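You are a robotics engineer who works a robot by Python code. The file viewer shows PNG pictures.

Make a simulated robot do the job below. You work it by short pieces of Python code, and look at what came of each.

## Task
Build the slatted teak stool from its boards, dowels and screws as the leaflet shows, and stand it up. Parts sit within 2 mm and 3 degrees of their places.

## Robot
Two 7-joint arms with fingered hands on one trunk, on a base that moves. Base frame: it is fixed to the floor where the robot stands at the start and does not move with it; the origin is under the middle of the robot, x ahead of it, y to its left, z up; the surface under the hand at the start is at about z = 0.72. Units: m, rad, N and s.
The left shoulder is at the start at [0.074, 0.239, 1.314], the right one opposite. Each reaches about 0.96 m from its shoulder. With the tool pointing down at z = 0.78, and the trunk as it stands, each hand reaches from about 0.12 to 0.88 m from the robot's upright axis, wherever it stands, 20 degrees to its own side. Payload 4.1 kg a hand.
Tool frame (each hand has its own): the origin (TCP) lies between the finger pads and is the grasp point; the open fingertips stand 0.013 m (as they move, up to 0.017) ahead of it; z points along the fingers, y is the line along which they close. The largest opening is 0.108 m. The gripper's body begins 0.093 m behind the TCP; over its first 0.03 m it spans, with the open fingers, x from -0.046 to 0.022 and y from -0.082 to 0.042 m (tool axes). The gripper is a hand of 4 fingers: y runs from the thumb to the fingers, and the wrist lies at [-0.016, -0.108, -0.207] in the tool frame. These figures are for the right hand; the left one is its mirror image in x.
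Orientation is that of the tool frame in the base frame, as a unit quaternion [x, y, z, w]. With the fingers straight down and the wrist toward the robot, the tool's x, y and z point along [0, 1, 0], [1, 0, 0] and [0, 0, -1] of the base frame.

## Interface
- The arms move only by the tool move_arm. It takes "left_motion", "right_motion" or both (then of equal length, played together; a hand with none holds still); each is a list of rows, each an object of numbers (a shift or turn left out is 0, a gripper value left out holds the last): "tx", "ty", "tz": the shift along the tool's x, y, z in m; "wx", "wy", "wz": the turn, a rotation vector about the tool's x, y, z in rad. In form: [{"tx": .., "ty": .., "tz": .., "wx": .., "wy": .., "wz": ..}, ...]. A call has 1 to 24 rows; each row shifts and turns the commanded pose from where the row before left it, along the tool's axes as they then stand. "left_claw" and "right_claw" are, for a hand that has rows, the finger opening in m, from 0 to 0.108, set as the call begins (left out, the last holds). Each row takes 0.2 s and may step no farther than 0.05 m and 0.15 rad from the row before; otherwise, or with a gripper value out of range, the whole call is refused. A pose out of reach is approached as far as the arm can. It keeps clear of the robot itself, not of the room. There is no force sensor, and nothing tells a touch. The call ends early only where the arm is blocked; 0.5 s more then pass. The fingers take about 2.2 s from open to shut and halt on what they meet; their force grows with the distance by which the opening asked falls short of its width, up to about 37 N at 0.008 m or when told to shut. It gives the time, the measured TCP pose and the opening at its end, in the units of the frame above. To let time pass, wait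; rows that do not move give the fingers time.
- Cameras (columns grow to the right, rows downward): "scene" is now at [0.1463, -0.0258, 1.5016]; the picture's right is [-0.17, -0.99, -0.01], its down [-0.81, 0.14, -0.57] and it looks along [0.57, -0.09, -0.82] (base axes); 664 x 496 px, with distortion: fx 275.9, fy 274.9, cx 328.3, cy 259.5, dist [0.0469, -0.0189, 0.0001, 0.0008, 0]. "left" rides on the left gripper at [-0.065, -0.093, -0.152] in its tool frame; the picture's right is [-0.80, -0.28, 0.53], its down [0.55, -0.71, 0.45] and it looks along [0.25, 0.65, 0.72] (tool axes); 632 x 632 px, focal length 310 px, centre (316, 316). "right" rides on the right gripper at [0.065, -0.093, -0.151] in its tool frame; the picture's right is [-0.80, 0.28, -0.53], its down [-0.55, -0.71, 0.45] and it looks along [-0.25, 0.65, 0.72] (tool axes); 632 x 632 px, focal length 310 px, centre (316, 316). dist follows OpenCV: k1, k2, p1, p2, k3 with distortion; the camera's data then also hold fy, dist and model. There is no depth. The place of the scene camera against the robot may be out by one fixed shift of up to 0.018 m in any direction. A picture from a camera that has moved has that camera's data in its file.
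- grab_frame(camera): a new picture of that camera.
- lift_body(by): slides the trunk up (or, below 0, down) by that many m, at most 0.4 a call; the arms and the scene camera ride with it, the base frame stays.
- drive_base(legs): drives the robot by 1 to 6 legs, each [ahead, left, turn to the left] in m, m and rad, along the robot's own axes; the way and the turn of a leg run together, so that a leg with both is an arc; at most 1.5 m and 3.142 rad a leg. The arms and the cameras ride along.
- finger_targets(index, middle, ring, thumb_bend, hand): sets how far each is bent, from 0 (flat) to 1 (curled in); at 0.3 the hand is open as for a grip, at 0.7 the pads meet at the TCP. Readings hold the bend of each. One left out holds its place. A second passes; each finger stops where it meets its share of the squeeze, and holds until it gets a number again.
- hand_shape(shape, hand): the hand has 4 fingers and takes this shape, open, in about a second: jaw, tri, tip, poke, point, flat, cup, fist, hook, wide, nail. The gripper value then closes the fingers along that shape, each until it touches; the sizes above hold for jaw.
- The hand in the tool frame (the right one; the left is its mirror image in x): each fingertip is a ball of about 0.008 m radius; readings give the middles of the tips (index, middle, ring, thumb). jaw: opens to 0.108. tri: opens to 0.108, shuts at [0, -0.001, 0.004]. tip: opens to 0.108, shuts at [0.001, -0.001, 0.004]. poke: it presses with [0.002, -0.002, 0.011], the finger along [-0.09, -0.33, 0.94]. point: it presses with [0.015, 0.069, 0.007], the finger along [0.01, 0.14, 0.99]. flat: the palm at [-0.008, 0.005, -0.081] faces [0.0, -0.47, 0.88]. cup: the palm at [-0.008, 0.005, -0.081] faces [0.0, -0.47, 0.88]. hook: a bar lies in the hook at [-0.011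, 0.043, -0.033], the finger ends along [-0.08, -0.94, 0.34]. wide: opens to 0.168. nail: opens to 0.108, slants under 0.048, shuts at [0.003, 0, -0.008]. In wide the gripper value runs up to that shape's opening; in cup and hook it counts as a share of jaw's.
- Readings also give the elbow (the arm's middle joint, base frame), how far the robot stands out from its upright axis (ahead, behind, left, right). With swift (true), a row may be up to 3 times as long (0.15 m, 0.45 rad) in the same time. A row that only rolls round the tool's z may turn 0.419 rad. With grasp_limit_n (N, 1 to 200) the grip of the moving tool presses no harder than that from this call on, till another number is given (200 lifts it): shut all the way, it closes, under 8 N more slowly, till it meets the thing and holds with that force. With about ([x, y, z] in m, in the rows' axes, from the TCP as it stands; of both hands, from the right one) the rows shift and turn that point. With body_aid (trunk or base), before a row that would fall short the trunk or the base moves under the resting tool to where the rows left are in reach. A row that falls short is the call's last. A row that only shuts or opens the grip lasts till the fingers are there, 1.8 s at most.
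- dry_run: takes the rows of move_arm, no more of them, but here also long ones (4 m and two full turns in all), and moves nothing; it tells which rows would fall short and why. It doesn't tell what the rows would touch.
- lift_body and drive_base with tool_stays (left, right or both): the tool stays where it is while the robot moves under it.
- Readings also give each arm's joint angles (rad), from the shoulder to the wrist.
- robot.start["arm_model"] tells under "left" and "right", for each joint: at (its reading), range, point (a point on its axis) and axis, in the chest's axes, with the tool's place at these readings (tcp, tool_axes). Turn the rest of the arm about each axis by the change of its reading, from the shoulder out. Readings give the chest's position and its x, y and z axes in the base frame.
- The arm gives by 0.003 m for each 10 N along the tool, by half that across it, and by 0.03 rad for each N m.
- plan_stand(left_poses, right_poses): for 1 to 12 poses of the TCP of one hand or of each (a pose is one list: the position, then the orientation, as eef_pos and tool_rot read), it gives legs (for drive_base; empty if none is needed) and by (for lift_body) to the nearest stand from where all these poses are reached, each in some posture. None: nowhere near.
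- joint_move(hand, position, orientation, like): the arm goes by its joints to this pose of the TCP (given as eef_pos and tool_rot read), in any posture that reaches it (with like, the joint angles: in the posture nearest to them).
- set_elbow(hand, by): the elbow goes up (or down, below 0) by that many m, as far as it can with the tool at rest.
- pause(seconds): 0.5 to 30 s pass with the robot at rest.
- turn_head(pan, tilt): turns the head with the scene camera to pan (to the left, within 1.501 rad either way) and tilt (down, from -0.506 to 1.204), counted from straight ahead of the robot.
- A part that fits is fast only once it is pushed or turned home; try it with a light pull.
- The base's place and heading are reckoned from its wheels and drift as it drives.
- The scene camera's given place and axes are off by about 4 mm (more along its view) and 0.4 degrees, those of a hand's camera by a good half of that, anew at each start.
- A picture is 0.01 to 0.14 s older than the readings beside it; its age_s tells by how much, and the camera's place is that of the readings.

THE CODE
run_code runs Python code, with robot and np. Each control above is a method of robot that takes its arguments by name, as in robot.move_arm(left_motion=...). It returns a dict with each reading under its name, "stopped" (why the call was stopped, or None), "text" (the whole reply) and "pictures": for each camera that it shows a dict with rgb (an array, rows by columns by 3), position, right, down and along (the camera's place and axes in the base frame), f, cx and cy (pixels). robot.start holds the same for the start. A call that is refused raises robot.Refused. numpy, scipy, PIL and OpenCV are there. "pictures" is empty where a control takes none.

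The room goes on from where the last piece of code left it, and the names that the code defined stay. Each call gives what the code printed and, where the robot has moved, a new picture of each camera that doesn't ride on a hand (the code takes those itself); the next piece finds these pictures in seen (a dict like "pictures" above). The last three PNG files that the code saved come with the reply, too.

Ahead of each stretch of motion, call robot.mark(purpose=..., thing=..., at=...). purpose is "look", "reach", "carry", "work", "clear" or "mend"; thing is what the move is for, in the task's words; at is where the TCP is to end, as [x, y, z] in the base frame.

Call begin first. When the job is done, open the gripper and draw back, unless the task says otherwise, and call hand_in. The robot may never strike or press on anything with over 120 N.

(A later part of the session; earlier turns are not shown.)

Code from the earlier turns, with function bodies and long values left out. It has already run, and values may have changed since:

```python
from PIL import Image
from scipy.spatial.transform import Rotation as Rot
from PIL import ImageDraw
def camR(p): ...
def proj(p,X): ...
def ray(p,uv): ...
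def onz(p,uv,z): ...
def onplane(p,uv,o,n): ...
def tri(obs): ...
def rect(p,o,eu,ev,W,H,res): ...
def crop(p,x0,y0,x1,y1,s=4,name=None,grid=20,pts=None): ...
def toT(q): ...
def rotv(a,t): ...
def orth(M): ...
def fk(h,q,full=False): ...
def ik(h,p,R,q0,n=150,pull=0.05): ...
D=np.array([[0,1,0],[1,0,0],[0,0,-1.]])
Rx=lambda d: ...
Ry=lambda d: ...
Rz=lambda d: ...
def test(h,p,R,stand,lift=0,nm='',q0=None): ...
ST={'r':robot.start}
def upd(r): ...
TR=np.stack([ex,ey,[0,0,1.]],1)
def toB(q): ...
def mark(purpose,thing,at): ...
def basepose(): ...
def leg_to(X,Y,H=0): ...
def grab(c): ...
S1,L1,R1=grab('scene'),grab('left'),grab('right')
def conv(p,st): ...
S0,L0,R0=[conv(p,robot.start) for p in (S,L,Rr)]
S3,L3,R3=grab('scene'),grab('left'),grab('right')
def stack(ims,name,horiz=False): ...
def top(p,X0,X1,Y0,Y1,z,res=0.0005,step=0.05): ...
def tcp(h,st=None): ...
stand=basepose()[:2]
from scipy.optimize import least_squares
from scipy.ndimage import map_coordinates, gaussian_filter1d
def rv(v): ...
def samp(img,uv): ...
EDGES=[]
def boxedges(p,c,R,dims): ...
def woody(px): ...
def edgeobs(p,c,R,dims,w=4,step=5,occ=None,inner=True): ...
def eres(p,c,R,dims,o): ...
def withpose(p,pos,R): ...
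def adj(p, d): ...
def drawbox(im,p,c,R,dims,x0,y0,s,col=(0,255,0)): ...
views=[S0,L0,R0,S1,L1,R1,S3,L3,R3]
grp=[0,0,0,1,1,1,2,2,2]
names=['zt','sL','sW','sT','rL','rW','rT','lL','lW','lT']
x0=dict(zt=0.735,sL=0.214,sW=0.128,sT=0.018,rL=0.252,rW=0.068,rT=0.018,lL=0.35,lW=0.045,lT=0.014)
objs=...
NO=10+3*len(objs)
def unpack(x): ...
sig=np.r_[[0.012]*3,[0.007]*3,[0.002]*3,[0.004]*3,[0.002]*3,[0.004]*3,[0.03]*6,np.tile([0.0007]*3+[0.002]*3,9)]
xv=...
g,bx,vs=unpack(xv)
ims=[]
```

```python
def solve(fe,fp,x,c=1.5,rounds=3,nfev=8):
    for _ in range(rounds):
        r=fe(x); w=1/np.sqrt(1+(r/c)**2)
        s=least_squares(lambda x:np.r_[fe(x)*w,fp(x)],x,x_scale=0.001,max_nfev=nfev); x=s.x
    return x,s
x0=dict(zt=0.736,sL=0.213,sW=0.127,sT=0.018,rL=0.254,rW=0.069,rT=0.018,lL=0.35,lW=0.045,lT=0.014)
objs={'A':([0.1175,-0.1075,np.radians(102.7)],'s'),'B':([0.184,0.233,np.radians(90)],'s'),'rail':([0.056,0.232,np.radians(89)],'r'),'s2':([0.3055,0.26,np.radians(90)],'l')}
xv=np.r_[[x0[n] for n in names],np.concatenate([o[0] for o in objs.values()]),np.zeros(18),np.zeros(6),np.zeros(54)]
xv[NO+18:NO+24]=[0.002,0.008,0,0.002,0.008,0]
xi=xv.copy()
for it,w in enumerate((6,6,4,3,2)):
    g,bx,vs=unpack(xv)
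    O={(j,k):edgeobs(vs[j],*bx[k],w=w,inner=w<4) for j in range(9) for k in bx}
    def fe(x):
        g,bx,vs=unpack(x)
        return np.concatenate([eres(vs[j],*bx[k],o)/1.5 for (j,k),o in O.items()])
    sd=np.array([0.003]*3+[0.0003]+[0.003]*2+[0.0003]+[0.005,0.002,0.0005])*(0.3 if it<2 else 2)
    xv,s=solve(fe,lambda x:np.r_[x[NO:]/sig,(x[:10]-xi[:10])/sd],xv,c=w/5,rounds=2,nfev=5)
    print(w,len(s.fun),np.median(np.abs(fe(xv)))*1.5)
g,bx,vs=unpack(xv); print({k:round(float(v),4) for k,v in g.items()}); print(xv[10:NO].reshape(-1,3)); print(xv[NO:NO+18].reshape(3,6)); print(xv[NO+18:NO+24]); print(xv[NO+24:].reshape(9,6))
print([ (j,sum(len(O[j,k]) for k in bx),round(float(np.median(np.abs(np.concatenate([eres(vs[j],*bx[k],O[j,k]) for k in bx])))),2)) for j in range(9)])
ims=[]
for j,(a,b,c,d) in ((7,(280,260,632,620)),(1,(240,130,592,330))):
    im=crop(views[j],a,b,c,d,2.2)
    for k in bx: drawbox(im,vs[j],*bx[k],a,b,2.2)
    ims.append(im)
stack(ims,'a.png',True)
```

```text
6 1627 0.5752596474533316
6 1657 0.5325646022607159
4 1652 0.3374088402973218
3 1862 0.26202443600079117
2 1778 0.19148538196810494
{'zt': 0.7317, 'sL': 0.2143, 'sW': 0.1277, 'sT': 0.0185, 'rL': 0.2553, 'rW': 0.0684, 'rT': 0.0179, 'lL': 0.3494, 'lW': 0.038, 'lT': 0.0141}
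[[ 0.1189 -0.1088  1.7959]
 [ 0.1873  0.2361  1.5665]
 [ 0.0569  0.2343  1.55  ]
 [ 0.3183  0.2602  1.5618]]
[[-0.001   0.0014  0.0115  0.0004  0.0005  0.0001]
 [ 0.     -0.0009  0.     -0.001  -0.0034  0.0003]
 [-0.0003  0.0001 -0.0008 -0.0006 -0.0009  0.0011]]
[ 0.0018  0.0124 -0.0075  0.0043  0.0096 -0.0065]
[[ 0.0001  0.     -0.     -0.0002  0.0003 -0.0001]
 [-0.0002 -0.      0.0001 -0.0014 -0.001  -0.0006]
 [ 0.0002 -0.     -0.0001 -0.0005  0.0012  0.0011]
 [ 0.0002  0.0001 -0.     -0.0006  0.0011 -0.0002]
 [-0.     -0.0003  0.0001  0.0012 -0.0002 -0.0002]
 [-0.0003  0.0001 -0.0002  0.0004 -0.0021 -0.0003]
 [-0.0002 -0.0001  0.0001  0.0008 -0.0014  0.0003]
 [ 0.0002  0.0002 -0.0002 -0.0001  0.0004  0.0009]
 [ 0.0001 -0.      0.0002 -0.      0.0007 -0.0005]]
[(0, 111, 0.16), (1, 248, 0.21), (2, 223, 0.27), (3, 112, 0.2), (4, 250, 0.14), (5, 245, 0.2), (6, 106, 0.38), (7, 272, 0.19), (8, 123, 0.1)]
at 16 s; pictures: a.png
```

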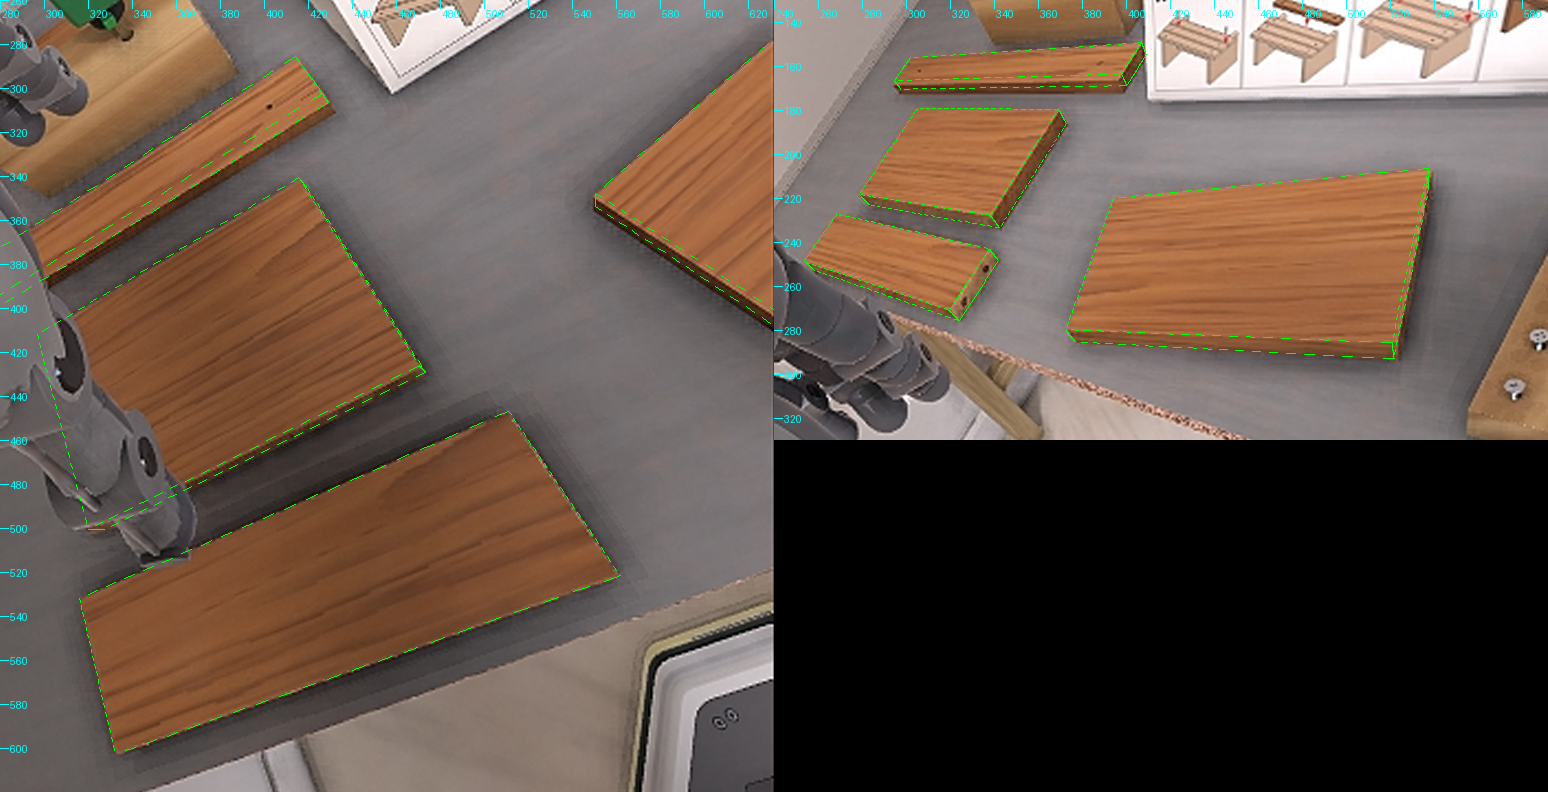

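```python
xv[8]=0.047;xv[9]=0.016;xv[19]=0.3115;xv[3]=0.0195;xv[6]=0.0195
xi=xv.copy()
for it,w in enumerate((3,3,2.5,2,1.5)):
    g,bx,vs=unpack(xv)
    O={(j,k):edgeobs(vs[j],*bx[k],w=w,inner=it>0) for j in range(9) for k in bx}
    xv,s=solve(fe,lambda x:np.r_[x[NO:]/sig,(x[:10]-xi[:10])/0.003],xv,c=w/6,rounds=2,nfev=5)
    print(w,len(s.fun),np.median(np.abs(fe(xv)))*1.5)
g,bx,vs=unpack(xv); print({k:round(float(v),4) for k,v in g.items()}); print(xv[10:NO].reshape(-1,3)); print(xv[NO:NO+18].reshape(3,6)); print(xv[NO+18:NO+24])
print([ (j,sum(len(O[j,k]) for k in bx),round(float(np.median(np.abs(np.concatenate([eres(vs[j],*bx[k],O[j,k]) for k in bx])))),2)) for j in range(9)])
C=np.linalg.inv(s.jac.T@s.jac); print(np.sqrt(np.diag(C))[:13])
ims=[]
for j,(a,b,c,d) in ((7,(380,270,632,420)),(2,(50,20,302,170))):
    im=crop(views[j],a,b,c,d,4.5)
    for k in bx: drawbox(im,vs[j],*bx[k],a,b,4.5)
    ims.append(im)
stack(ims,'a.png')
```

```text
3 1607 0.14407930437275607
3 2061 0.13495756243483467
2.5 2086 0.11892382552109226
2 2079 0.11335657703904956
1.5 2052 0.10621395446255252
{'zt': 0.7296, 'sL': 0.2164, 'sW': 0.1282, 'sT': 0.019, 'rL': 0.2561, 'rW': 0.0688, 'rT': 0.018, 'lL': 0.3475, 'lW': 0.0458, 'lT': 0.0153}
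[[ 0.1182 -0.1091  1.7975]
 [ 0.1859  0.2365  1.5668]
 [ 0.056   0.2338  1.5503]
 [ 0.3129  0.2581  1.5634]]
[[ 0.0002  0.0002  0.0115 -0.0016  0.0017 -0.0004]
 [ 0.0003 -0.0007 -0.0006 -0.0015 -0.0002 -0.0007]
 [-0.0002 -0.0005 -0.0007 -0.0037  0.0005 -0.0018]]
[-0.0004  0.0139 -0.0069  0.0025  0.0112 -0.0077]
[(0, 98, 0.11), (1, 293, 0.14), (2, 280, 0.14), (3, 107, 0.11), (4, 297, 0.09), (5, 315, 0.13), (6, 89, 0.18), (7, 355, 0.07), (8, 130, 0.07)]
[0.0021 0.0011 0.0007 0.0003 0.0014 0.0004 0.0007 0.0024 0.0005 0.0005 0.0018 0.0018 0.0036]
at 16 s; pictures: a.png
```

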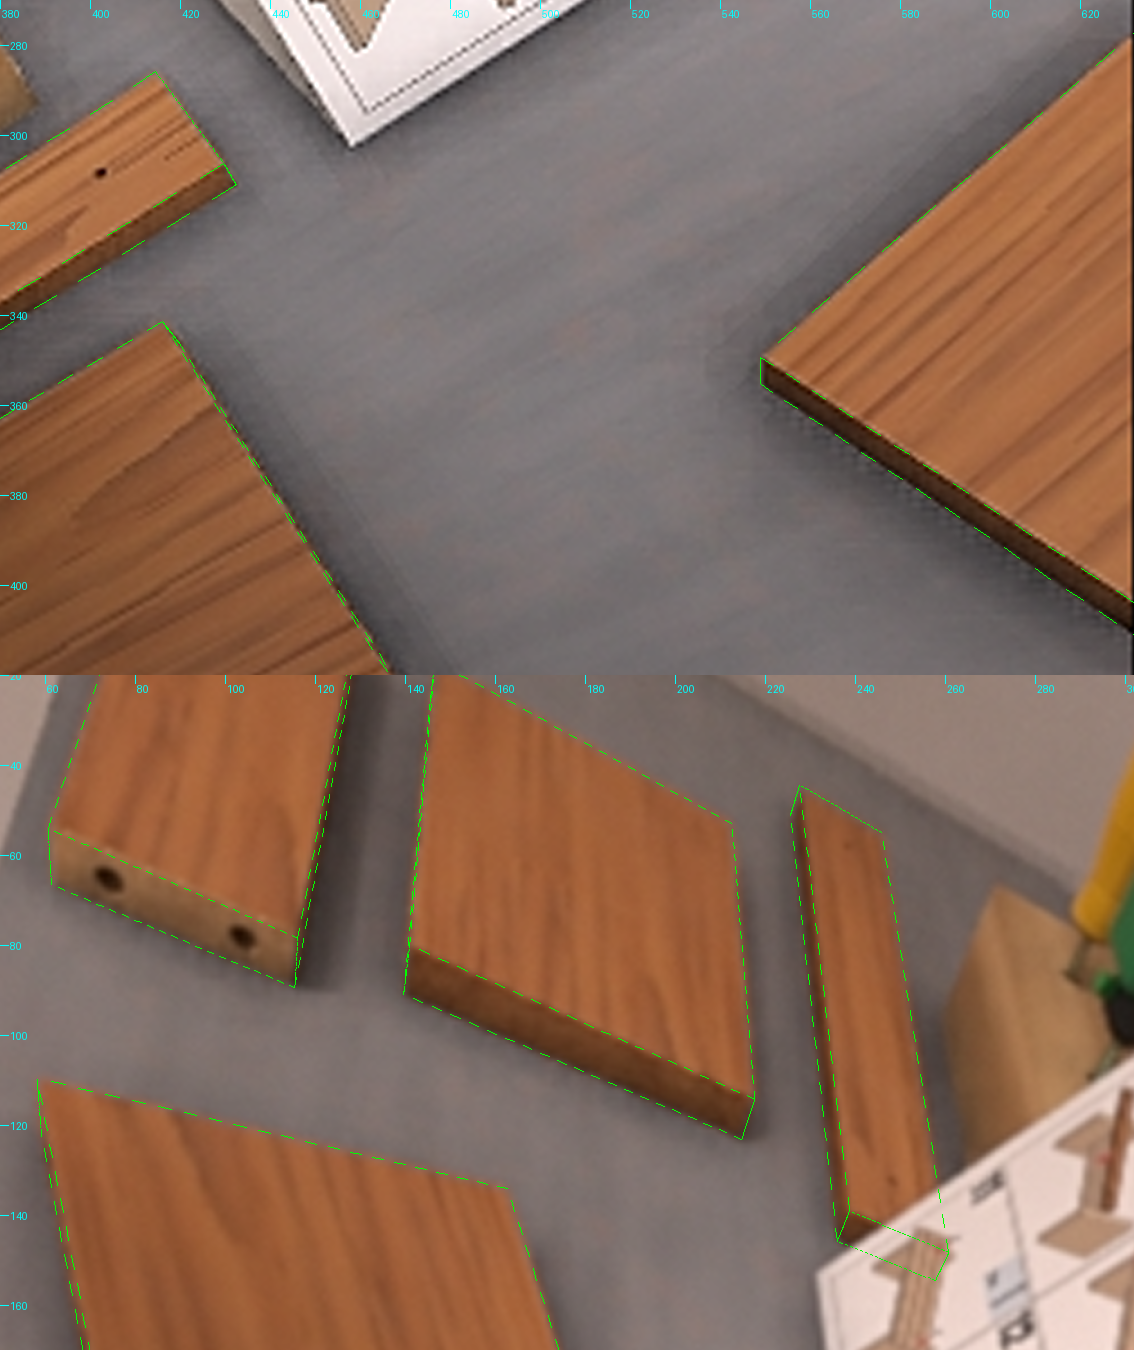

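```python
from scipy.interpolate import PchipInterpolator
from scipy.spatial.transform import Slerp
CAL={c:xv[NO+6*i:NO+6*i+6].copy() for i,c in enumerate(['scene','left','right'])}
ZT=0.730
MNT={'left':(np.array([-0.0648,-0.0925,-0.152]),rv([-0.5957,-0.8402,-2.4678])),'right':(np.array([0.0648,-0.0925,-0.151]),rv([-0.598,0.8400,2.468]))}
def camtool(p):
    t,M=MNT[p['cam']]; R=camR(p)@M.T; return p['position']-R@t,R
def cal(p): 
    p.setdefault('fl',p['rgb'].astype(np.float32)); return adj(p,CAL[p['cam']])
def avgpose(a,b,w=0.5): return (a[0]*(1-w)+b[0]*w, rv(w*Rot.from_matrix(b[1]@a[1].T).as_rotvec())@a[1])
CMD={'left':avgpose(tcp('left'),camtool(L3)),'right':avgpose(tcp('right'),camtool(R3))}
def angd(A,B): return np.linalg.norm(Rot.from_matrix(A.T@B).as_rotvec())
def mkpath(start,wps):
    Ps=[start]+[(np.array(p,float),R) for p,R in wps]
    s=np.r_[0,np.cumsum([max(np.linalg.norm(b[0]-a[0])/0.05,angd(a[1],b[1])/0.15,1e-4) for a,b in zip(Ps,Ps[1:])])]
    fp=PchipInterpolator(s,np.array([p for p,_ in Ps])) if len(Ps)>2 else (lambda t:Ps[0][0]+np.outer(t/s[-1],Ps[1][0]-Ps[0][0]))
    fr=Slerp(s,Rot.from_matrix(np.array([R for _,R in Ps])))
    def f(u):
        t=np.clip(u*s[-1],0,s[-1]); return list(zip(fp(t),fr(t).as_matrix()))
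    return f
def prof(n):
    v=np.ones(n)
    if n>=4: v[0]=0.55; v[-1]=0.4
    if n>=7: v[-2]=0.75
    return np.cumsum(v)/v.sum()
def torows(start,poses):
    rows=[];p,R=start
    for q,Q in poses:
        t=R.T@(q-p);w=Rot.from_matrix(R.T@Q).as_rotvec()
        rows.append(dict(zip(['tx','ty','tz','wx','wy','wz'],[float(x) for x in np.r_[t,w]])));p,R=q,Q
    return rows
def plan(left=None,right=None,v=0.046,w=0.145,nmin=1):
    fs={h:mkpath(CMD[h],x) for h,x in(('left',left),('right',right)) if x is not None}
    for n in range(nmin,200):
        ps={h:f(prof(n)) for h,f in fs.items()}; rs={h:torows(CMD[h],ps[h]) for h in ps}
        if all(np.linalg.norm([r['tx'],r['ty'],r['tz']])<=v and np.linalg.norm([r['wx'],r['wy'],r['wz']])<=w for x in rs.values() for r in x): return ps,rs,n
LOG=[]
def report(hs=('left','right')):
    for h in hs:
        p,R=tcp(h); r=ST['r']
        print(h,'tcp',p,'off(mm)',np.round((p-CMD[h][0])*1e3,1),'rot(mrad)',np.round(Rot.from_matrix(R@CMD[h][1].T).as_rotvec()*1e3),'grip',r[h+'_grip_width'],'q',np.round(r[h+'_joint angles'],2))
def go(left=None,right=None,lc=None,rc=None,v=0.046,w=0.145,nmin=1,quiet=False,**kw):
    ps,rs,n=plan(left,right,v,w,nmin); k=int(np.ceil(n/24)); cuts=np.linspace(0,n,k+1).round().astype(int)
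    for a,b in zip(cuts,cuts[1:]):
        args={h+'_motion':rs[h][a:b] for h in rs}
        if a==0:
            if lc is not None: args['left_claw']=float(lc)
            if rc is not None: args['right_claw']=float(rc)
        r=upd(robot.move_arm(**args,**kw))
        if r.get('stopped'):
            print(r['text'][:600])
            for h in rs: CMD[h]=tcp(h)
            report(rs); return False
        for h in rs: CMD[h]=ps[h][b-1]
    for h in rs: LOG.append((h,CMD[h],tcp(h)))
    if not quiet: print('rows',n,'t',r['t']); report(rs)
    return True
def dry(left=None,right=None):
    ps,rs,n=plan(left,right)
    k=int(np.ceil(n/24)); idx=list(range(k-1,n,k))
    if idx[-1]!=n-1: idx=idx[:23]+[n-1]
    r=robot.dry_run(**{h+'_motion':torows(CMD[h],[ps[h][i] for i in idx]) for h in ps}); print(n,r['text'][:700])
def grip(h,wd,limit=None,rows=1):
    kw={h+'_motion':[{'tx':0.0}]*rows,h+'_claw':float(wd)}
    if limit: kw['grasp_limit_n']=limit
    r=upd(robot.move_arm(**kw)); print(h,'grip',r[h+'_grip_width'],'bend',r[h+'_bend'],'tips',r[h+'_fingertips']); return r
def shape(h,s):
    r=upd(robot.hand_shape(shape=s,hand=h)); print(h,s,r[h+'_grip_width'],r[h+'_fingertips'])
A_c=np.array([0.1182,-0.1091,0]); A_yaw=np.degrees(1.7975)-90
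RA=Rz(A_yaw)@D
gA=A_c+RA[:,0]*(0.036-0.009)
lw=[(np.r_[gA[:2],0.80],RA)]
rw=[((0.10,-0.26,0.96),Rx(90)@D)]
dry(lw,rw)
mark('reach','first side board',lw[0][0])
shape('left','wide'); shape('right','wide')
go(lw,rw,lc=0.148,rc=0.155)
print(ST['r']['left_fingertips'],ST['r']['right_fingertips'])
S4,L4,R4=grab('scene'),grab('left'),grab('right')
for p in (L4,R4): 
    a,b=camtool(p);print(p['cam'],(a-CMD[p['cam']][0])*1e3,Rot.from_matrix(b@CMD[p['cam']][1].T).as_rotvec()*1e3)
ims=[]
for p in (L4,R4):
    im=crop(p,0,0,632,632,1.25,grid=50)
    for k in bx: drawbox(im,cal(p),*bx[k],0,0,1.25)
    ims.append(im)
stack(ims,'a.png',True)
```

```text
13 every row is in reach
left fingertips at the last pose, as now bent (base frame): [[0.763, -0.023, 0.797], [0.777, -0.01, 0.797], [0.79, 0.003, 0.801], [0.688, 0.075, 0.799]]
right fingertips at the last pose, as now bent (base frame): [[0.605, -0.107, 0.97], [0.606, -0.107, 0.951], [0.602, -0.11, 0.933], [0.539, -0.004, 0.954]]
left wide 0.1567 [[-0.0095, 0.0908, -0.018], [0.0104, 0.0891, -0.0166], [0.0286, 0.0882, -0.0186], [0.0098, -0.0891, -0.0155]]
right wide 0.1653 [[0.0081, 0.091, -0.0185], [-0.0101, 0.0913, -0.0182], [-0.0282, 0.0893, -0.019], [-0.0102, -0.0887, -0.0145]]
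rows 13 t 22.0
left tcp [ 0.1113 -0.0829  0.8014] off(mm) [-0.8 -0.1  1.4] rot(mrad) [-4.  1.  2.] grip 0.148 q [ 0.27 -0.03 -1.16  1.61 -0.41 -1.66  1.42]
right tcp [ 0.1    -0.26    0.9604] off(mm) [-0.   0.   0.4] rot(mrad) [-4.  3. -1.] grip 0.154 q [-0.22  0.22  0.45  1.96  1.79 -1.33  0.29]
[[-0.0081, 0.0811, -0.0097], [0.01, 0.0822, -0.0082], [0.0278, 0.0811, -0.0134], [0.0108, -0.0834, -0.0086]] [[0.0083, 0.0843, -0.0132], [-0.0101, 0.0852, -0.0138], [-0.0281, 0.0863, -0.016], [-0.0106, -0.0843, -0.0125]]
left [-0.2753  0.7398  1.4159] [-1.8219  1.7418  0.5551]
right [-0.5292  0.5464  0.1522] [-0.848  -1.9504  1.4645]
at 22 s; pictures: scene, a.png
```

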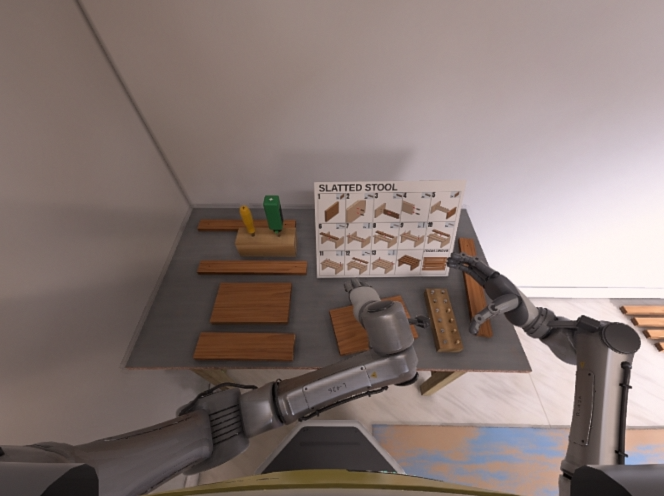

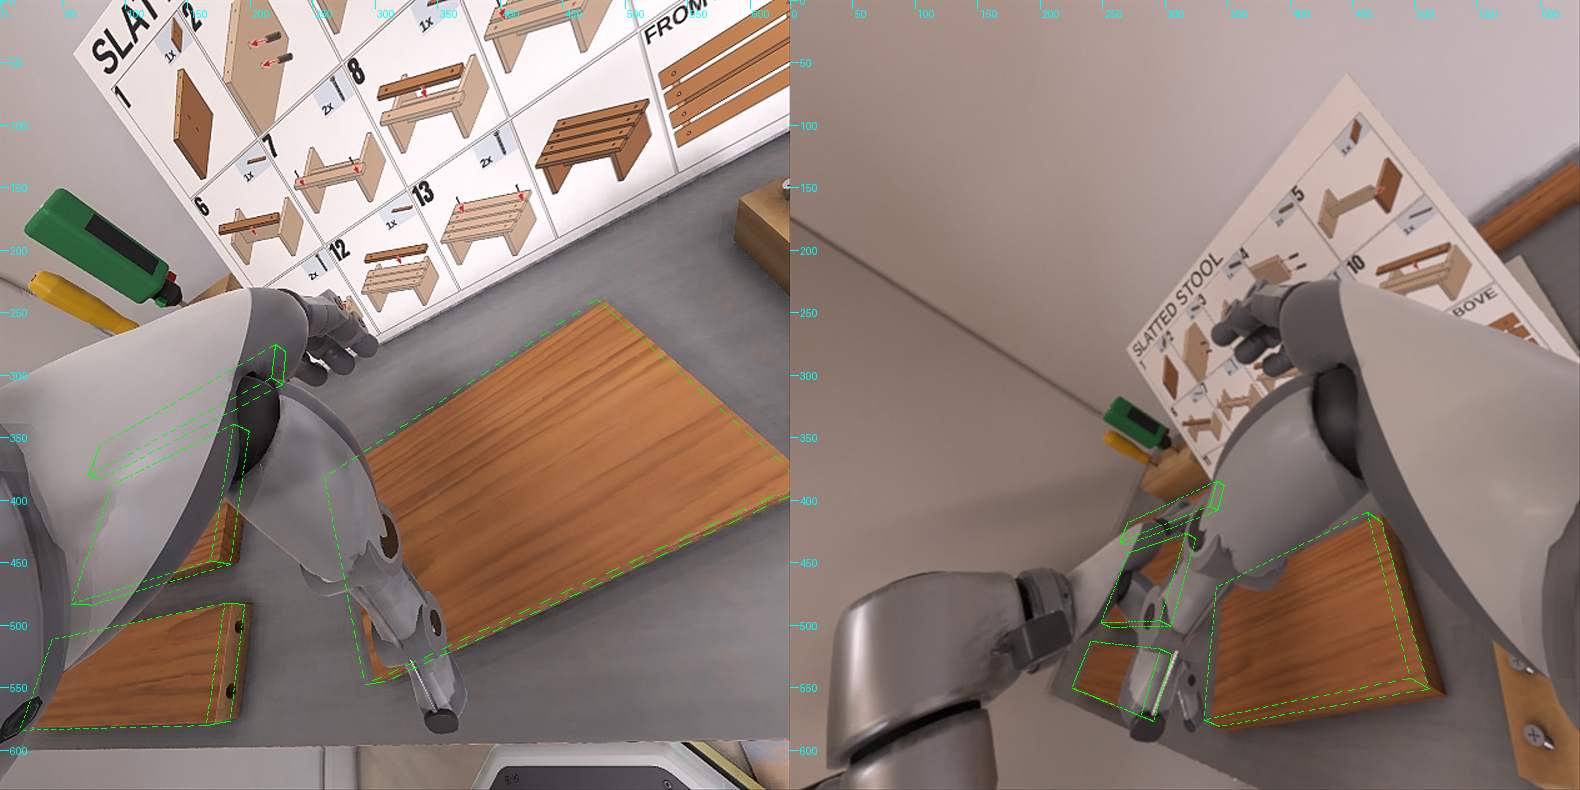

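```python
print(S3['position'],S4['position'],S3['along'],S4['along'],S3['st']['robot x, y, heading'],S4['st']['robot x, y, heading'],S4['st']['chest position'],S3['st']['chest position'])
def pnp_edges(p,boxes,ws=(14,10,6,4,2.5,1.5),sp=0.01,sr=0.02,occ=None):
    d=np.zeros(6)
    for w in ws:
        q=adj(p,d); O={k:edgeobs(q,*b,w=w,inner=w<4,occ=occ) for k,b in boxes.items()}
        fe=lambda d:np.concatenate([eres(adj(p,d),*boxes[k],o) for k,o in O.items()])
        d,s=solve(fe,lambda d:np.r_[d[:3]/sp,d[3:]/sr],d,c=w/4)
    return d,len(s.fun),np.median(np.abs(fe(d)))
for p in (S4,L4,R4):
    q=cal(p); d,n,m=pnp_edges(q,bx if p is S4 else {k:bx[k] for k in('A','B','rail')},ws=(3,2,1.5) if p is S4 else (16,12,8,5,3,2))
    print(p['cam'],'world shift',camR(q)@d[:3],'turn',camR(q)@d[3:],n,m); p['d']=d
ims=[]
for p,(a,b,c,d) in ((L4,(130,220,632,600)),(R4,(200,380,632,632))):
    im=crop(p,a,b,c,d,1.7,grid=50)
    for k in bx: drawbox(im,adj(cal(p),p['d']),*bx[k],a,b,1.7)
    ims.append(im)
stack(ims,'a.png',True)
```

```text
[-0.1965  0.0104  1.4979] [-0.1967  0.0096  1.4974] [ 0.581   0.0003 -0.8139] [ 0.5812  0.0006 -0.8138] [0.5762, 0.4571, -1.015] [0.5762, 0.4571, -1.015] [0.5713, 0.4505, 1.3132] [0.5716, 0.4499, 1.3134]
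scene world shift [ 0.002  -0.0004 -0.0066] turn [ 0.0034 -0.0019  0.0022] 151 0.13244372942505753
left world shift [-0.001   0.0037  0.0038] turn [ 0.0007 -0.0008  0.0004] 327 0.13818099094939212
right world shift [ 0.0128 -0.0079  0.0047] turn [0.016  0.0236 0.0104] 142 0.230926941994283
at 22 s; pictures: a.png
```

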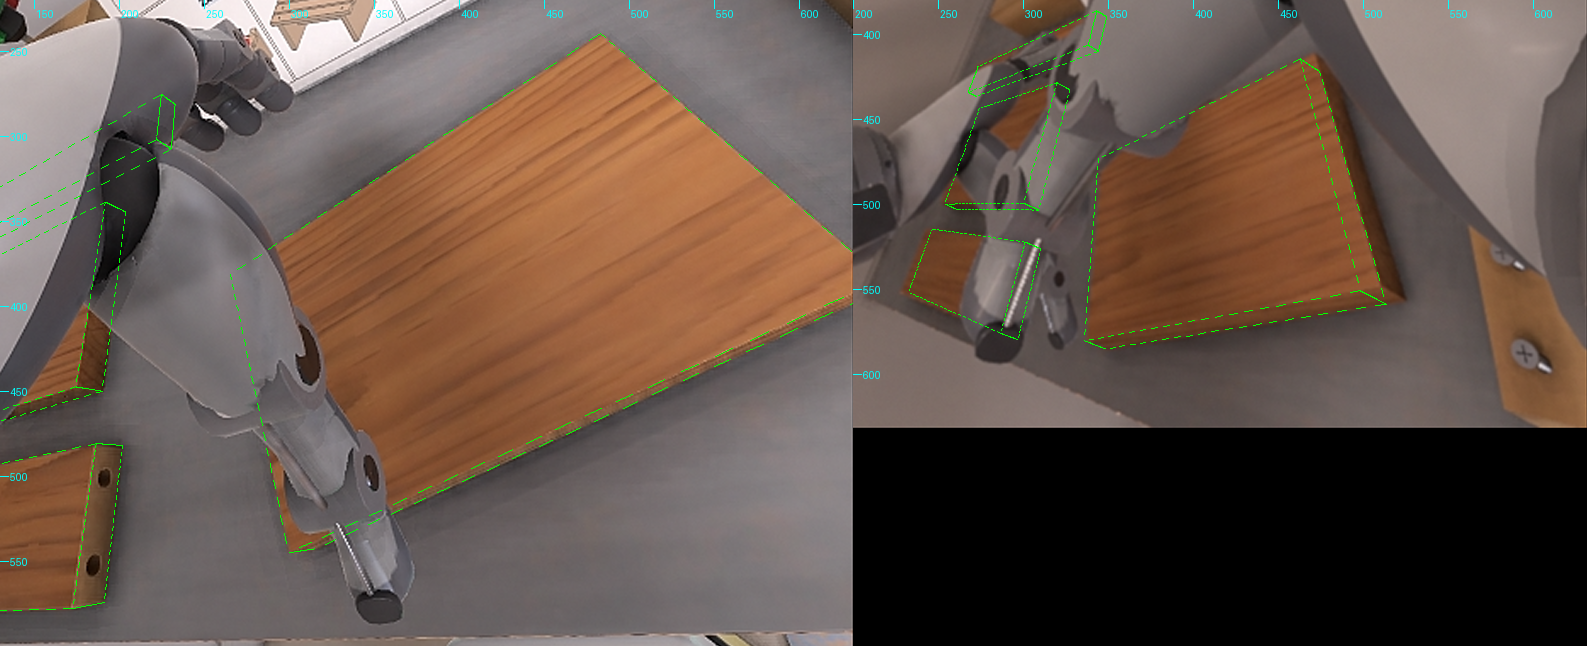

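```python
views=[S0,L0,R0,S1,L1,R1,S3,L3,R3,S4,L4,R4]; grp=[0,0,0,1,1,1,2,2,2,2,2,2]
xv=np.r_[xv[:NO+24+54],np.zeros(18)]
sig=np.r_[[0.012]*3,[0.006]*3,[0.002]*3,[0.003]*3,[0.002]*3,[0.003]*3,[0.03]*6,np.tile([0.0006]*3+[0.0015]*3,12)]
xi=xv.copy()
def corner(b,s): return b[0]+b[1]@(np.array(s)*np.array(b[2])/2)
man=[(11,'A',(-1,1,1),(511,551)),(11,'A',(-1,1,-1),(525,556)),(11,'A',(-1,-1,1),(474,411)),(10,'A',(-1,-1,1),(483,240))]
for it,w in enumerate((2,3,3,2.5,2,1.5)):
    g,bx,vs=unpack(xv)
    O={(j,k):edgeobs(vs[j],*bx[k],w=w,inner=it!=1) for j in range(12 if it>0 else 10) for k in bx}
    def fe(x):
        g,bx,vs=unpack(x)
        return np.concatenate([eres(vs[j],*bx[k],o)/0.7 for (j,k),o in O.items()])
    def fp(x):
        g,bx,vs=unpack(x)
        return np.r_[x[NO:]/sig,(x[:10]-xi[:10])/0.02,np.concatenate([(proj(vs[j],corner(bx[k],s_))-uv)*(3 if it==0 else 0.01) for j,k,s_,uv in man])]
    xv,s=solve(fe,fp,xv,c=w/3,rounds=2,nfev=5)
    print(w,len(s.fun),np.median(np.abs(fe(xv)))*0.7,xv[0])
g,bx,vs=unpack(xv); print({k:round(float(v),4) for k,v in g.items()}); print(xv[10:NO].reshape(-1,3)); print(xv[NO:NO+18].reshape(3,6)); print(xv[NO+18:NO+24]);print(xv[NO+24:].reshape(-1,6)*1e3)
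print([ (j,sum(len(O[j,k]) for k in bx),round(float(np.median(np.abs(np.concatenate([eres(vs[j],*bx[k],O[j,k]) for k in bx])))),2)) for j in range(12)])
C=np.linalg.inv(s.jac.T@s.jac); print(np.sqrt(np.diag(C))[:13])
ims=[]
for j,(a,b,c,d) in ((10,(130,220,632,600)),(11,(200,380,632,632))):
    im=crop(views[j],a,b,c,d,1.7,grid=50)
    for k in bx: drawbox(im,vs[j],*bx[k],a,b,1.7)
    ims.append(im)
stack(ims,'a.png',True)
```

```text
2 2221 0.115586761178396 0.7201026023901289
3 2144 0.12886355391993073 0.7197177530123916
3 2828 0.13048153427487041 0.7197560881482159
2.5 2794 0.11906475811982742 0.7196589715786088
2 2786 0.11236834435534913 0.7195771402567738
1.5 2729 0.10273743608110694 0.7194016361262432
{'zt': 0.7194, 'sL': 0.2204, 'sW': 0.1305, 'sT': 0.0192, 'rL': 0.2608, 'rW': 0.07, 'rT': 0.0183, 'lL': 0.3505, 'lW': 0.0465, 'lT': 0.0156}
[[ 0.1188 -0.1104  1.7974]
 [ 0.1877  0.2413  1.5663]
 [ 0.0556  0.2388  1.5502]
 [ 0.3168  0.2617  1.5624]]
[[-0.0018  0.0035  0.0098 -0.0003  0.0013 -0.0002]
 [ 0.      0.0018  0.0011 -0.0027 -0.0009 -0.0002]
 [ 0.0001  0.0019  0.002  -0.0045 -0.0004 -0.0029]]
[-0.0014  0.0069 -0.0077  0.0011  0.0059 -0.0088]
[[ 0.1039 -0.0375 -0.0495  0.4897  0.6765  0.1802]
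 [-0.2839  0.0596 -0.0954 -1.5715 -1.2385 -0.1396]
 [ 0.3144 -0.1268 -0.2127 -0.1652  1.533   0.5565]
 [ 0.1807  0.0578 -0.0097 -0.2687  0.9784 -0.1535]
 [-0.0177 -0.3656  0.0952  0.766   0.157  -0.8916]
 [-0.4423  0.0776 -0.1394 -0.0765 -1.8045  0.2973]
 [-0.2023  0.0259  0.0141 -0.0777 -1.0251  0.4464]
 [ 0.0324  0.3843  0.4945  0.1077  0.1747  0.9292]
 [ 0.1874  0.6567 -0.0425 -1.1535  0.2236 -0.8412]
 [-0.0867 -0.0376  0.0695 -0.1625 -0.5481 -0.4848]
 [ 0.2697  0.0859 -0.3964  0.0137  0.6877  0.0459]
 [-0.0472 -0.4356  0.5724  0.2755 -0.0409 -0.7356]]
[(0, 96, 0.1), (1, 293, 0.15), (2, 279, 0.12), (3, 105, 0.08), (4, 297, 0.08), (5, 315, 0.12), (6, 99, 0.18), (7, 355, 0.07), (8, 130, 0.08), (9, 139, 0.12), (10, 312, 0.11), (11, 195, 0.09)]
[0.001  0.0006 0.0004 0.0001 0.0008 0.0002 0.0003 0.0016 0.0003 0.0003 0.0014 0.0008 0.0014]
at 22 s; pictures: a.png
```

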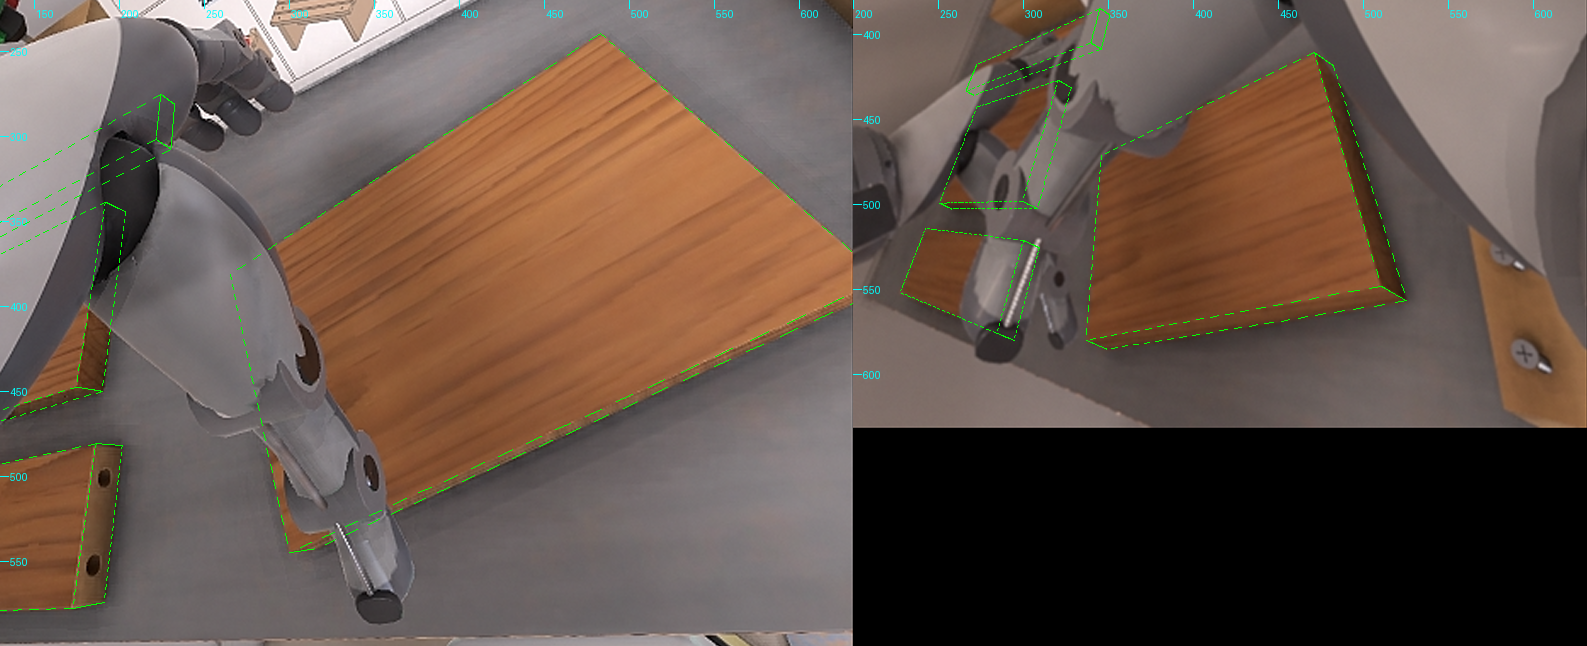

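```python
CAL={c:xv[NO+6*i:NO+6*i+6].copy() for i,c in enumerate(['scene','left','right'])}
ZT=0.7197; SIDE=[0.220,0.130,0.018]; RAIL=[0.260,0.070,0.018]; SLAT=[0.350,0.046,0.015]
BX0={k:(np.r_[b[0][:2],ZT+d[2]/2],b[1],d) for (k,b),d in zip(bx.items(),(SIDE,SIDE,RAIL,SLAT))}
def sync(h,p=None,wt=0.7):
    m=tcp(h)
    if p is not None: m=avgpose(m,camtool(p))
    CMD[h]=avgpose(CMD[h],m,wt)
sync('left',L4); sync('right',R4)
A_c=BX0['A'][0]; gA=A_c+RA[:,0]*(0.036-0.009)
mark('reach','first side board',np.r_[gA[:2],0.728])
go(left=[(np.r_[gA[:2],0.7282],RA)],v=0.025)
L5=grab('left')
r=grip('left',0.0,limit=200)
L6=grab('left'); R6=grab('right'); report(['left'])
stack([crop(L5,200,180,632,632,1.6,grid=50),crop(L6,200,180,632,632,1.6,grid=50)],'a.png',True)
```

```text
rows 3 t 23.1
left tcp [ 0.1112 -0.0846  0.7269] off(mm) [-1.6 -0.5 -1.3] rot(mrad) [-2.  2.  2.] grip 0.148 q [ 0.26 -0.03 -1.2   1.4  -0.42 -1.47  1.54]
left grip 0.1385 bend [0.27, 0.26, 0.25, 0.05] tips [[-0.0084, 0.0697, -0.0018], [0.0108, 0.0701, -0.0022], [0.0267, 0.0698, -0.0047], [0.0091, -0.0749, -0.0045]]
left tcp [ 0.1108 -0.0827  0.7277] off(mm) [-2.   1.4 -0.5] rot(mrad) [-5.  5.  2.] grip 0.1385 q [ 0.26 -0.03 -1.2   1.41 -0.42 -1.47  1.54]
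at 24 s; pictures: scene, a.png
```

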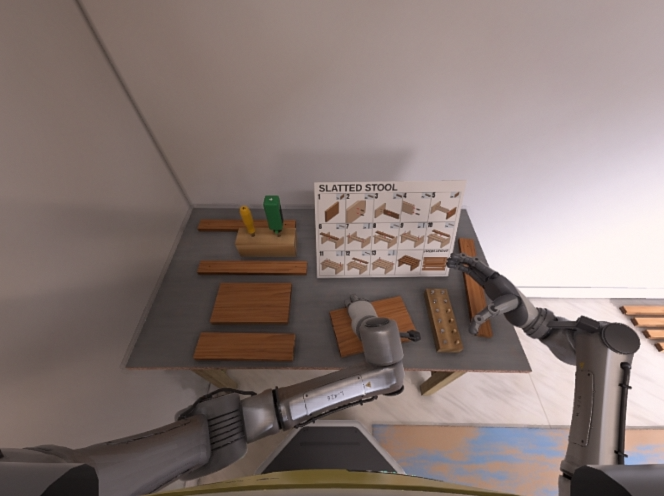

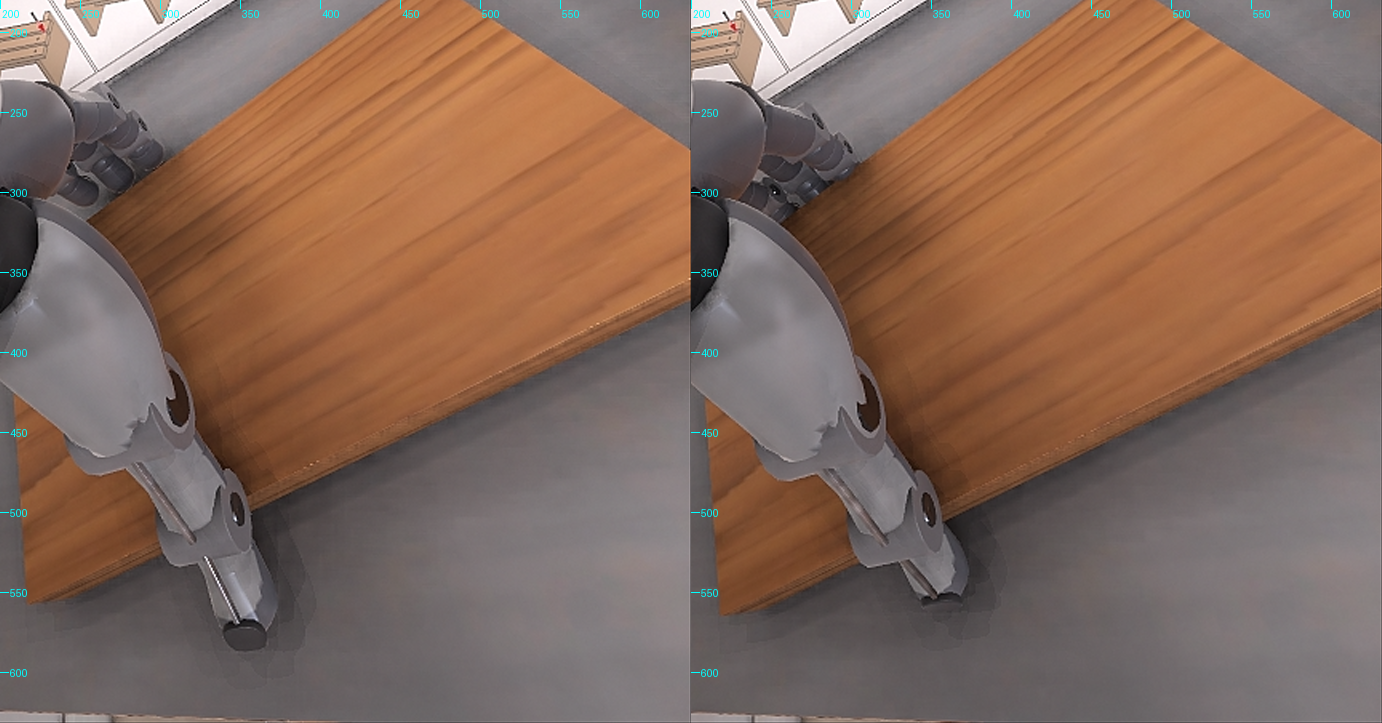

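```python
def fitbox(ps,c,R,dims,ws=(8,5,3,2,1.5),sp=0.02,sr=0.1,flat=False,occ=None,verbose=True,viewfree=0.0,inner=None):
    qs=[cal(p) for p in ps]; x=np.zeros(6+6*len(ps))
    sg=np.r_[[sp]*3,[sr]*3] if not flat else np.array([sp,sp,0.0007,0.003,0.003,sr])
    sg=np.r_[sg,np.tile(np.r_[[0.0005]*3,[0.0012]*3]*max(viewfree,1e-3),len(ps))]
    B=lambda x:(c+x[:3],rv(x[3:6])@R,dims)
    V=lambda x,j:adj(qs[j],x[6+6*j:12+6*j])
    for w in ws:
        O=[edgeobs(V(x,j),*B(x),w=w,inner=(w<4 if inner is None else inner),occ=occ) for j in range(len(qs))]
        fe=lambda x:np.concatenate([eres(V(x,j),*B(x),o) for j,o in enumerate(O)])/0.5
        x,s=solve(fe,lambda x:x/sg,x,c=w/2,rounds=2)
    sd=np.sqrt(np.diag(np.linalg.inv(s.jac.T@s.jac)))[:6]
    if verbose: print('fit shift mm',np.round(x[:3]*1e3,1),'turn deg',np.round(np.degrees(x[3:6]),2),'n',[len(o) for o in O],'med',[round(float(np.median(np.abs(eres(V(x,j),*B(x),o)))),2) if len(o) else None for j,o in enumerate(O)],'sd',np.round(sd[:3]*1e3,2),np.round(np.degrees(sd[3:]),2))
    return B(x)
def inhand(b,T): return (T[1].T@(b[0]-T[0]),T[1].T@b[1],b[2])
def inworld(b,T): return (T[0]+T[1]@b[0],T[1]@b[1],b[2])
def toolfor(bh,c,R): Rt=R@bh[1].T; return (np.array(c)-Rt@bh[0],Rt)
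def show(items,boxes=(),name='a.png',s=None,pts=(),horiz=True):
    ims=[]
    for it in items:
        p,(a,b,c,d)=it[:2]; s_=it[2] if len(it)>2 else (s or 1.2)
        q=cal(p); im=crop(p,a,b,c,d,s_,grid=(50 if s_<3 else 10 if s_>7 else 20),pts=[proj(q,x) for x in pts])
        for bb in boxes: drawbox(im,q,*bb,a,b,s_)
        ims.append(im)
    stack(ims,name,horiz)
FULL=(0,0,632,632)
Ah=inhand(BX0['A'],camtool(L5))
mark('carry','first side board',CMD['left'][0]+[0,0,0.1])
r=upd(robot.lift_body(by=0.1))
for h in CMD: CMD[h]=(CMD[h][0]+[0,0,0.1],CMD[h][1])
report(); print(r['left_fingertips'],r['chest position'])
L7,R7,S7=grab('left'),grab('right'),grab('scene')
bA=fitbox([L7],*inworld(Ah,camtool(L7)))
bA=fitbox([L7,R7],*bA,viewfree=1)
Ah=inhand(bA,camtool(L7)); print(Ah)
show([(L7,FULL),(R7,FULL)],[bA])
```

```text
left tcp [ 0.1102 -0.0839  0.8283] off(mm) [-2.6  0.1  0.1] rot(mrad) [-4.  3.  2.] grip 0.0389 q [ 0.26 -0.02 -1.21  1.41 -0.41 -1.48  1.55]
right tcp [ 0.1009 -0.2598  1.0594] off(mm) [ 1.1 -0.  -0.8] rot(mrad) [-1.  2. -1.] grip 0.154 q [-0.22  0.22  0.44  1.96  1.8  -1.32  0.29]
[[-0.0083, 0.0378, 0.0045], [0.0096, 0.0343, 0.0041], [0.0275, 0.0407, -0.0001], [0.0002, -0.0161, 0.0024]] [0.5717, 0.45, 1.4132]
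fit shift mm [  3.  -33.7  20.8] turn deg [ 2.18 10.7   3.7 ] n [49] med [0.43] sd [0.17 0.73 0.28] [0.43 0.19 0.15]
fit shift mm [0.3 1.2 0.4] turn deg [ 0.84 -1.85 -0.15] n [52, 22] med [0.42, 0.43] sd [0.44 0.64 0.5 ] [0.29 0.17 0.11]
(array([-0.0611, -0.0029, -0.0231]), array([[ 0.9944, -0.0675, -0.0816],
       [-0.0558, -0.9889,  0.1377],
       [-0.09  , -0.1324, -0.9871]]), [0.22, 0.13, 0.018])
at 27 s; pictures: scene, a.png
```

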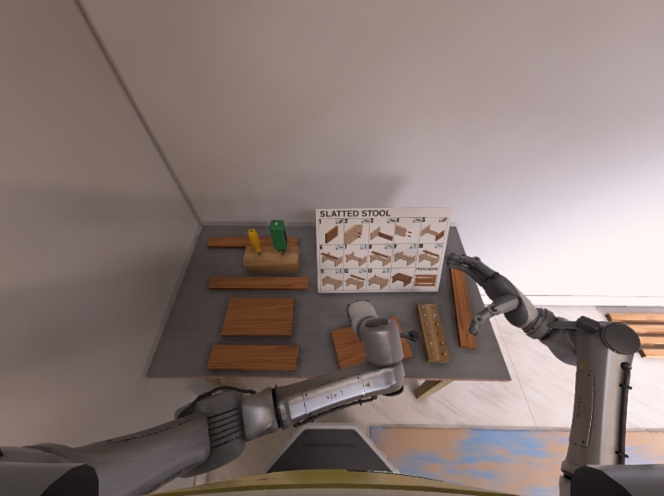

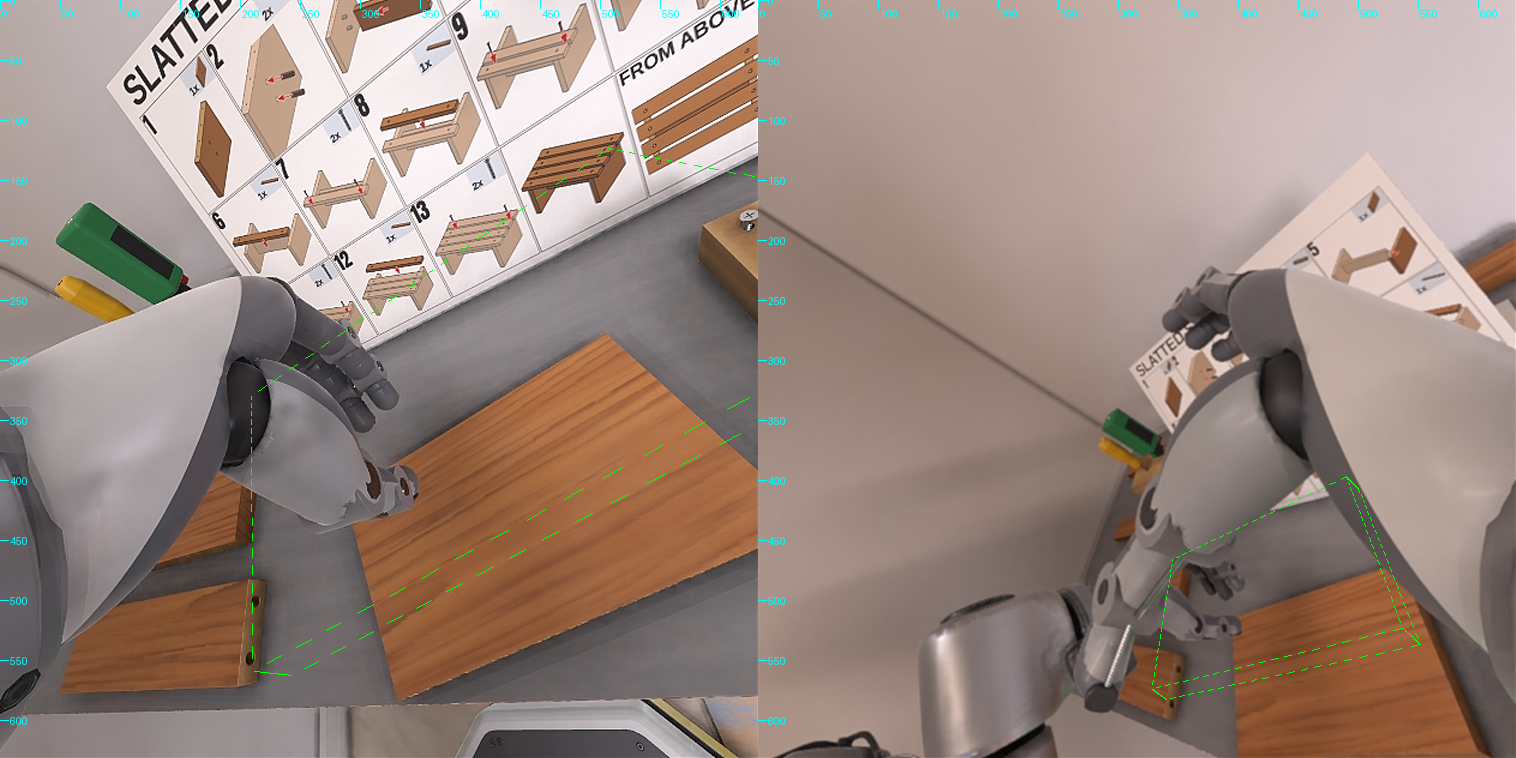

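```python
bA=fitbox([L7,R7,S7],*BX0['A'],ws=(10,6,3,2,1.5),flat=True,viewfree=1)
b6=fitbox([L6,R6],*BX0['A'],ws=(8,5,3,2,1.5),viewfree=1)
b5=fitbox([L5],*BX0['A'],ws=(5,3,2,1.5),viewfree=1,flat=True)
print(inhand(b6,camtool(L6)))
t6=camtool(L6); tips=[t6[0]+t6[1]@np.array(x) for x in L6['st']['left_fingertips']]; print(np.array(tips))
show([(L6,(220,230,400,580),2.6),(R6,(300,380,540,632),3.5)],[b6],pts=tips)
```

```text
fit shift mm [-1.9  1.6  2.2] turn deg [-0.1   0.04  0.32] n [82, 37, 16] med [0.21, 0.14, 0.51] sd [0.46 0.46 0.41] [0.16 0.15 0.09]
fit shift mm [-2.8 -0.9  1.5] turn deg [-0.1   0.58  0.64] n [164, 137] med [0.17, 0.31] sd [0.43 0.43 0.44] [0.1  0.08 0.06]
fit shift mm [-0.8  0.9 -0.1] turn deg [-0.27 -0.06  0.07] n [252] med [0.17] sd [0.53 0.55 0.42] [0.09 0.08 0.07]
(array([-0.0299, -0.0005, -0.002 ]), array([[ 1.    , -0.0083, -0.0024],
       [-0.0082, -1.    ,  0.0053],
       [-0.0024, -0.0053, -1.    ]]), [0.22, 0.13, 0.018])
[[ 0.1795 -0.0744  0.7296]
 [ 0.1755 -0.0556  0.73  ]
 [ 0.1716 -0.0401  0.7324]
 [ 0.0347 -0.0902  0.733 ]]
at 27 s; pictures: a.png
```

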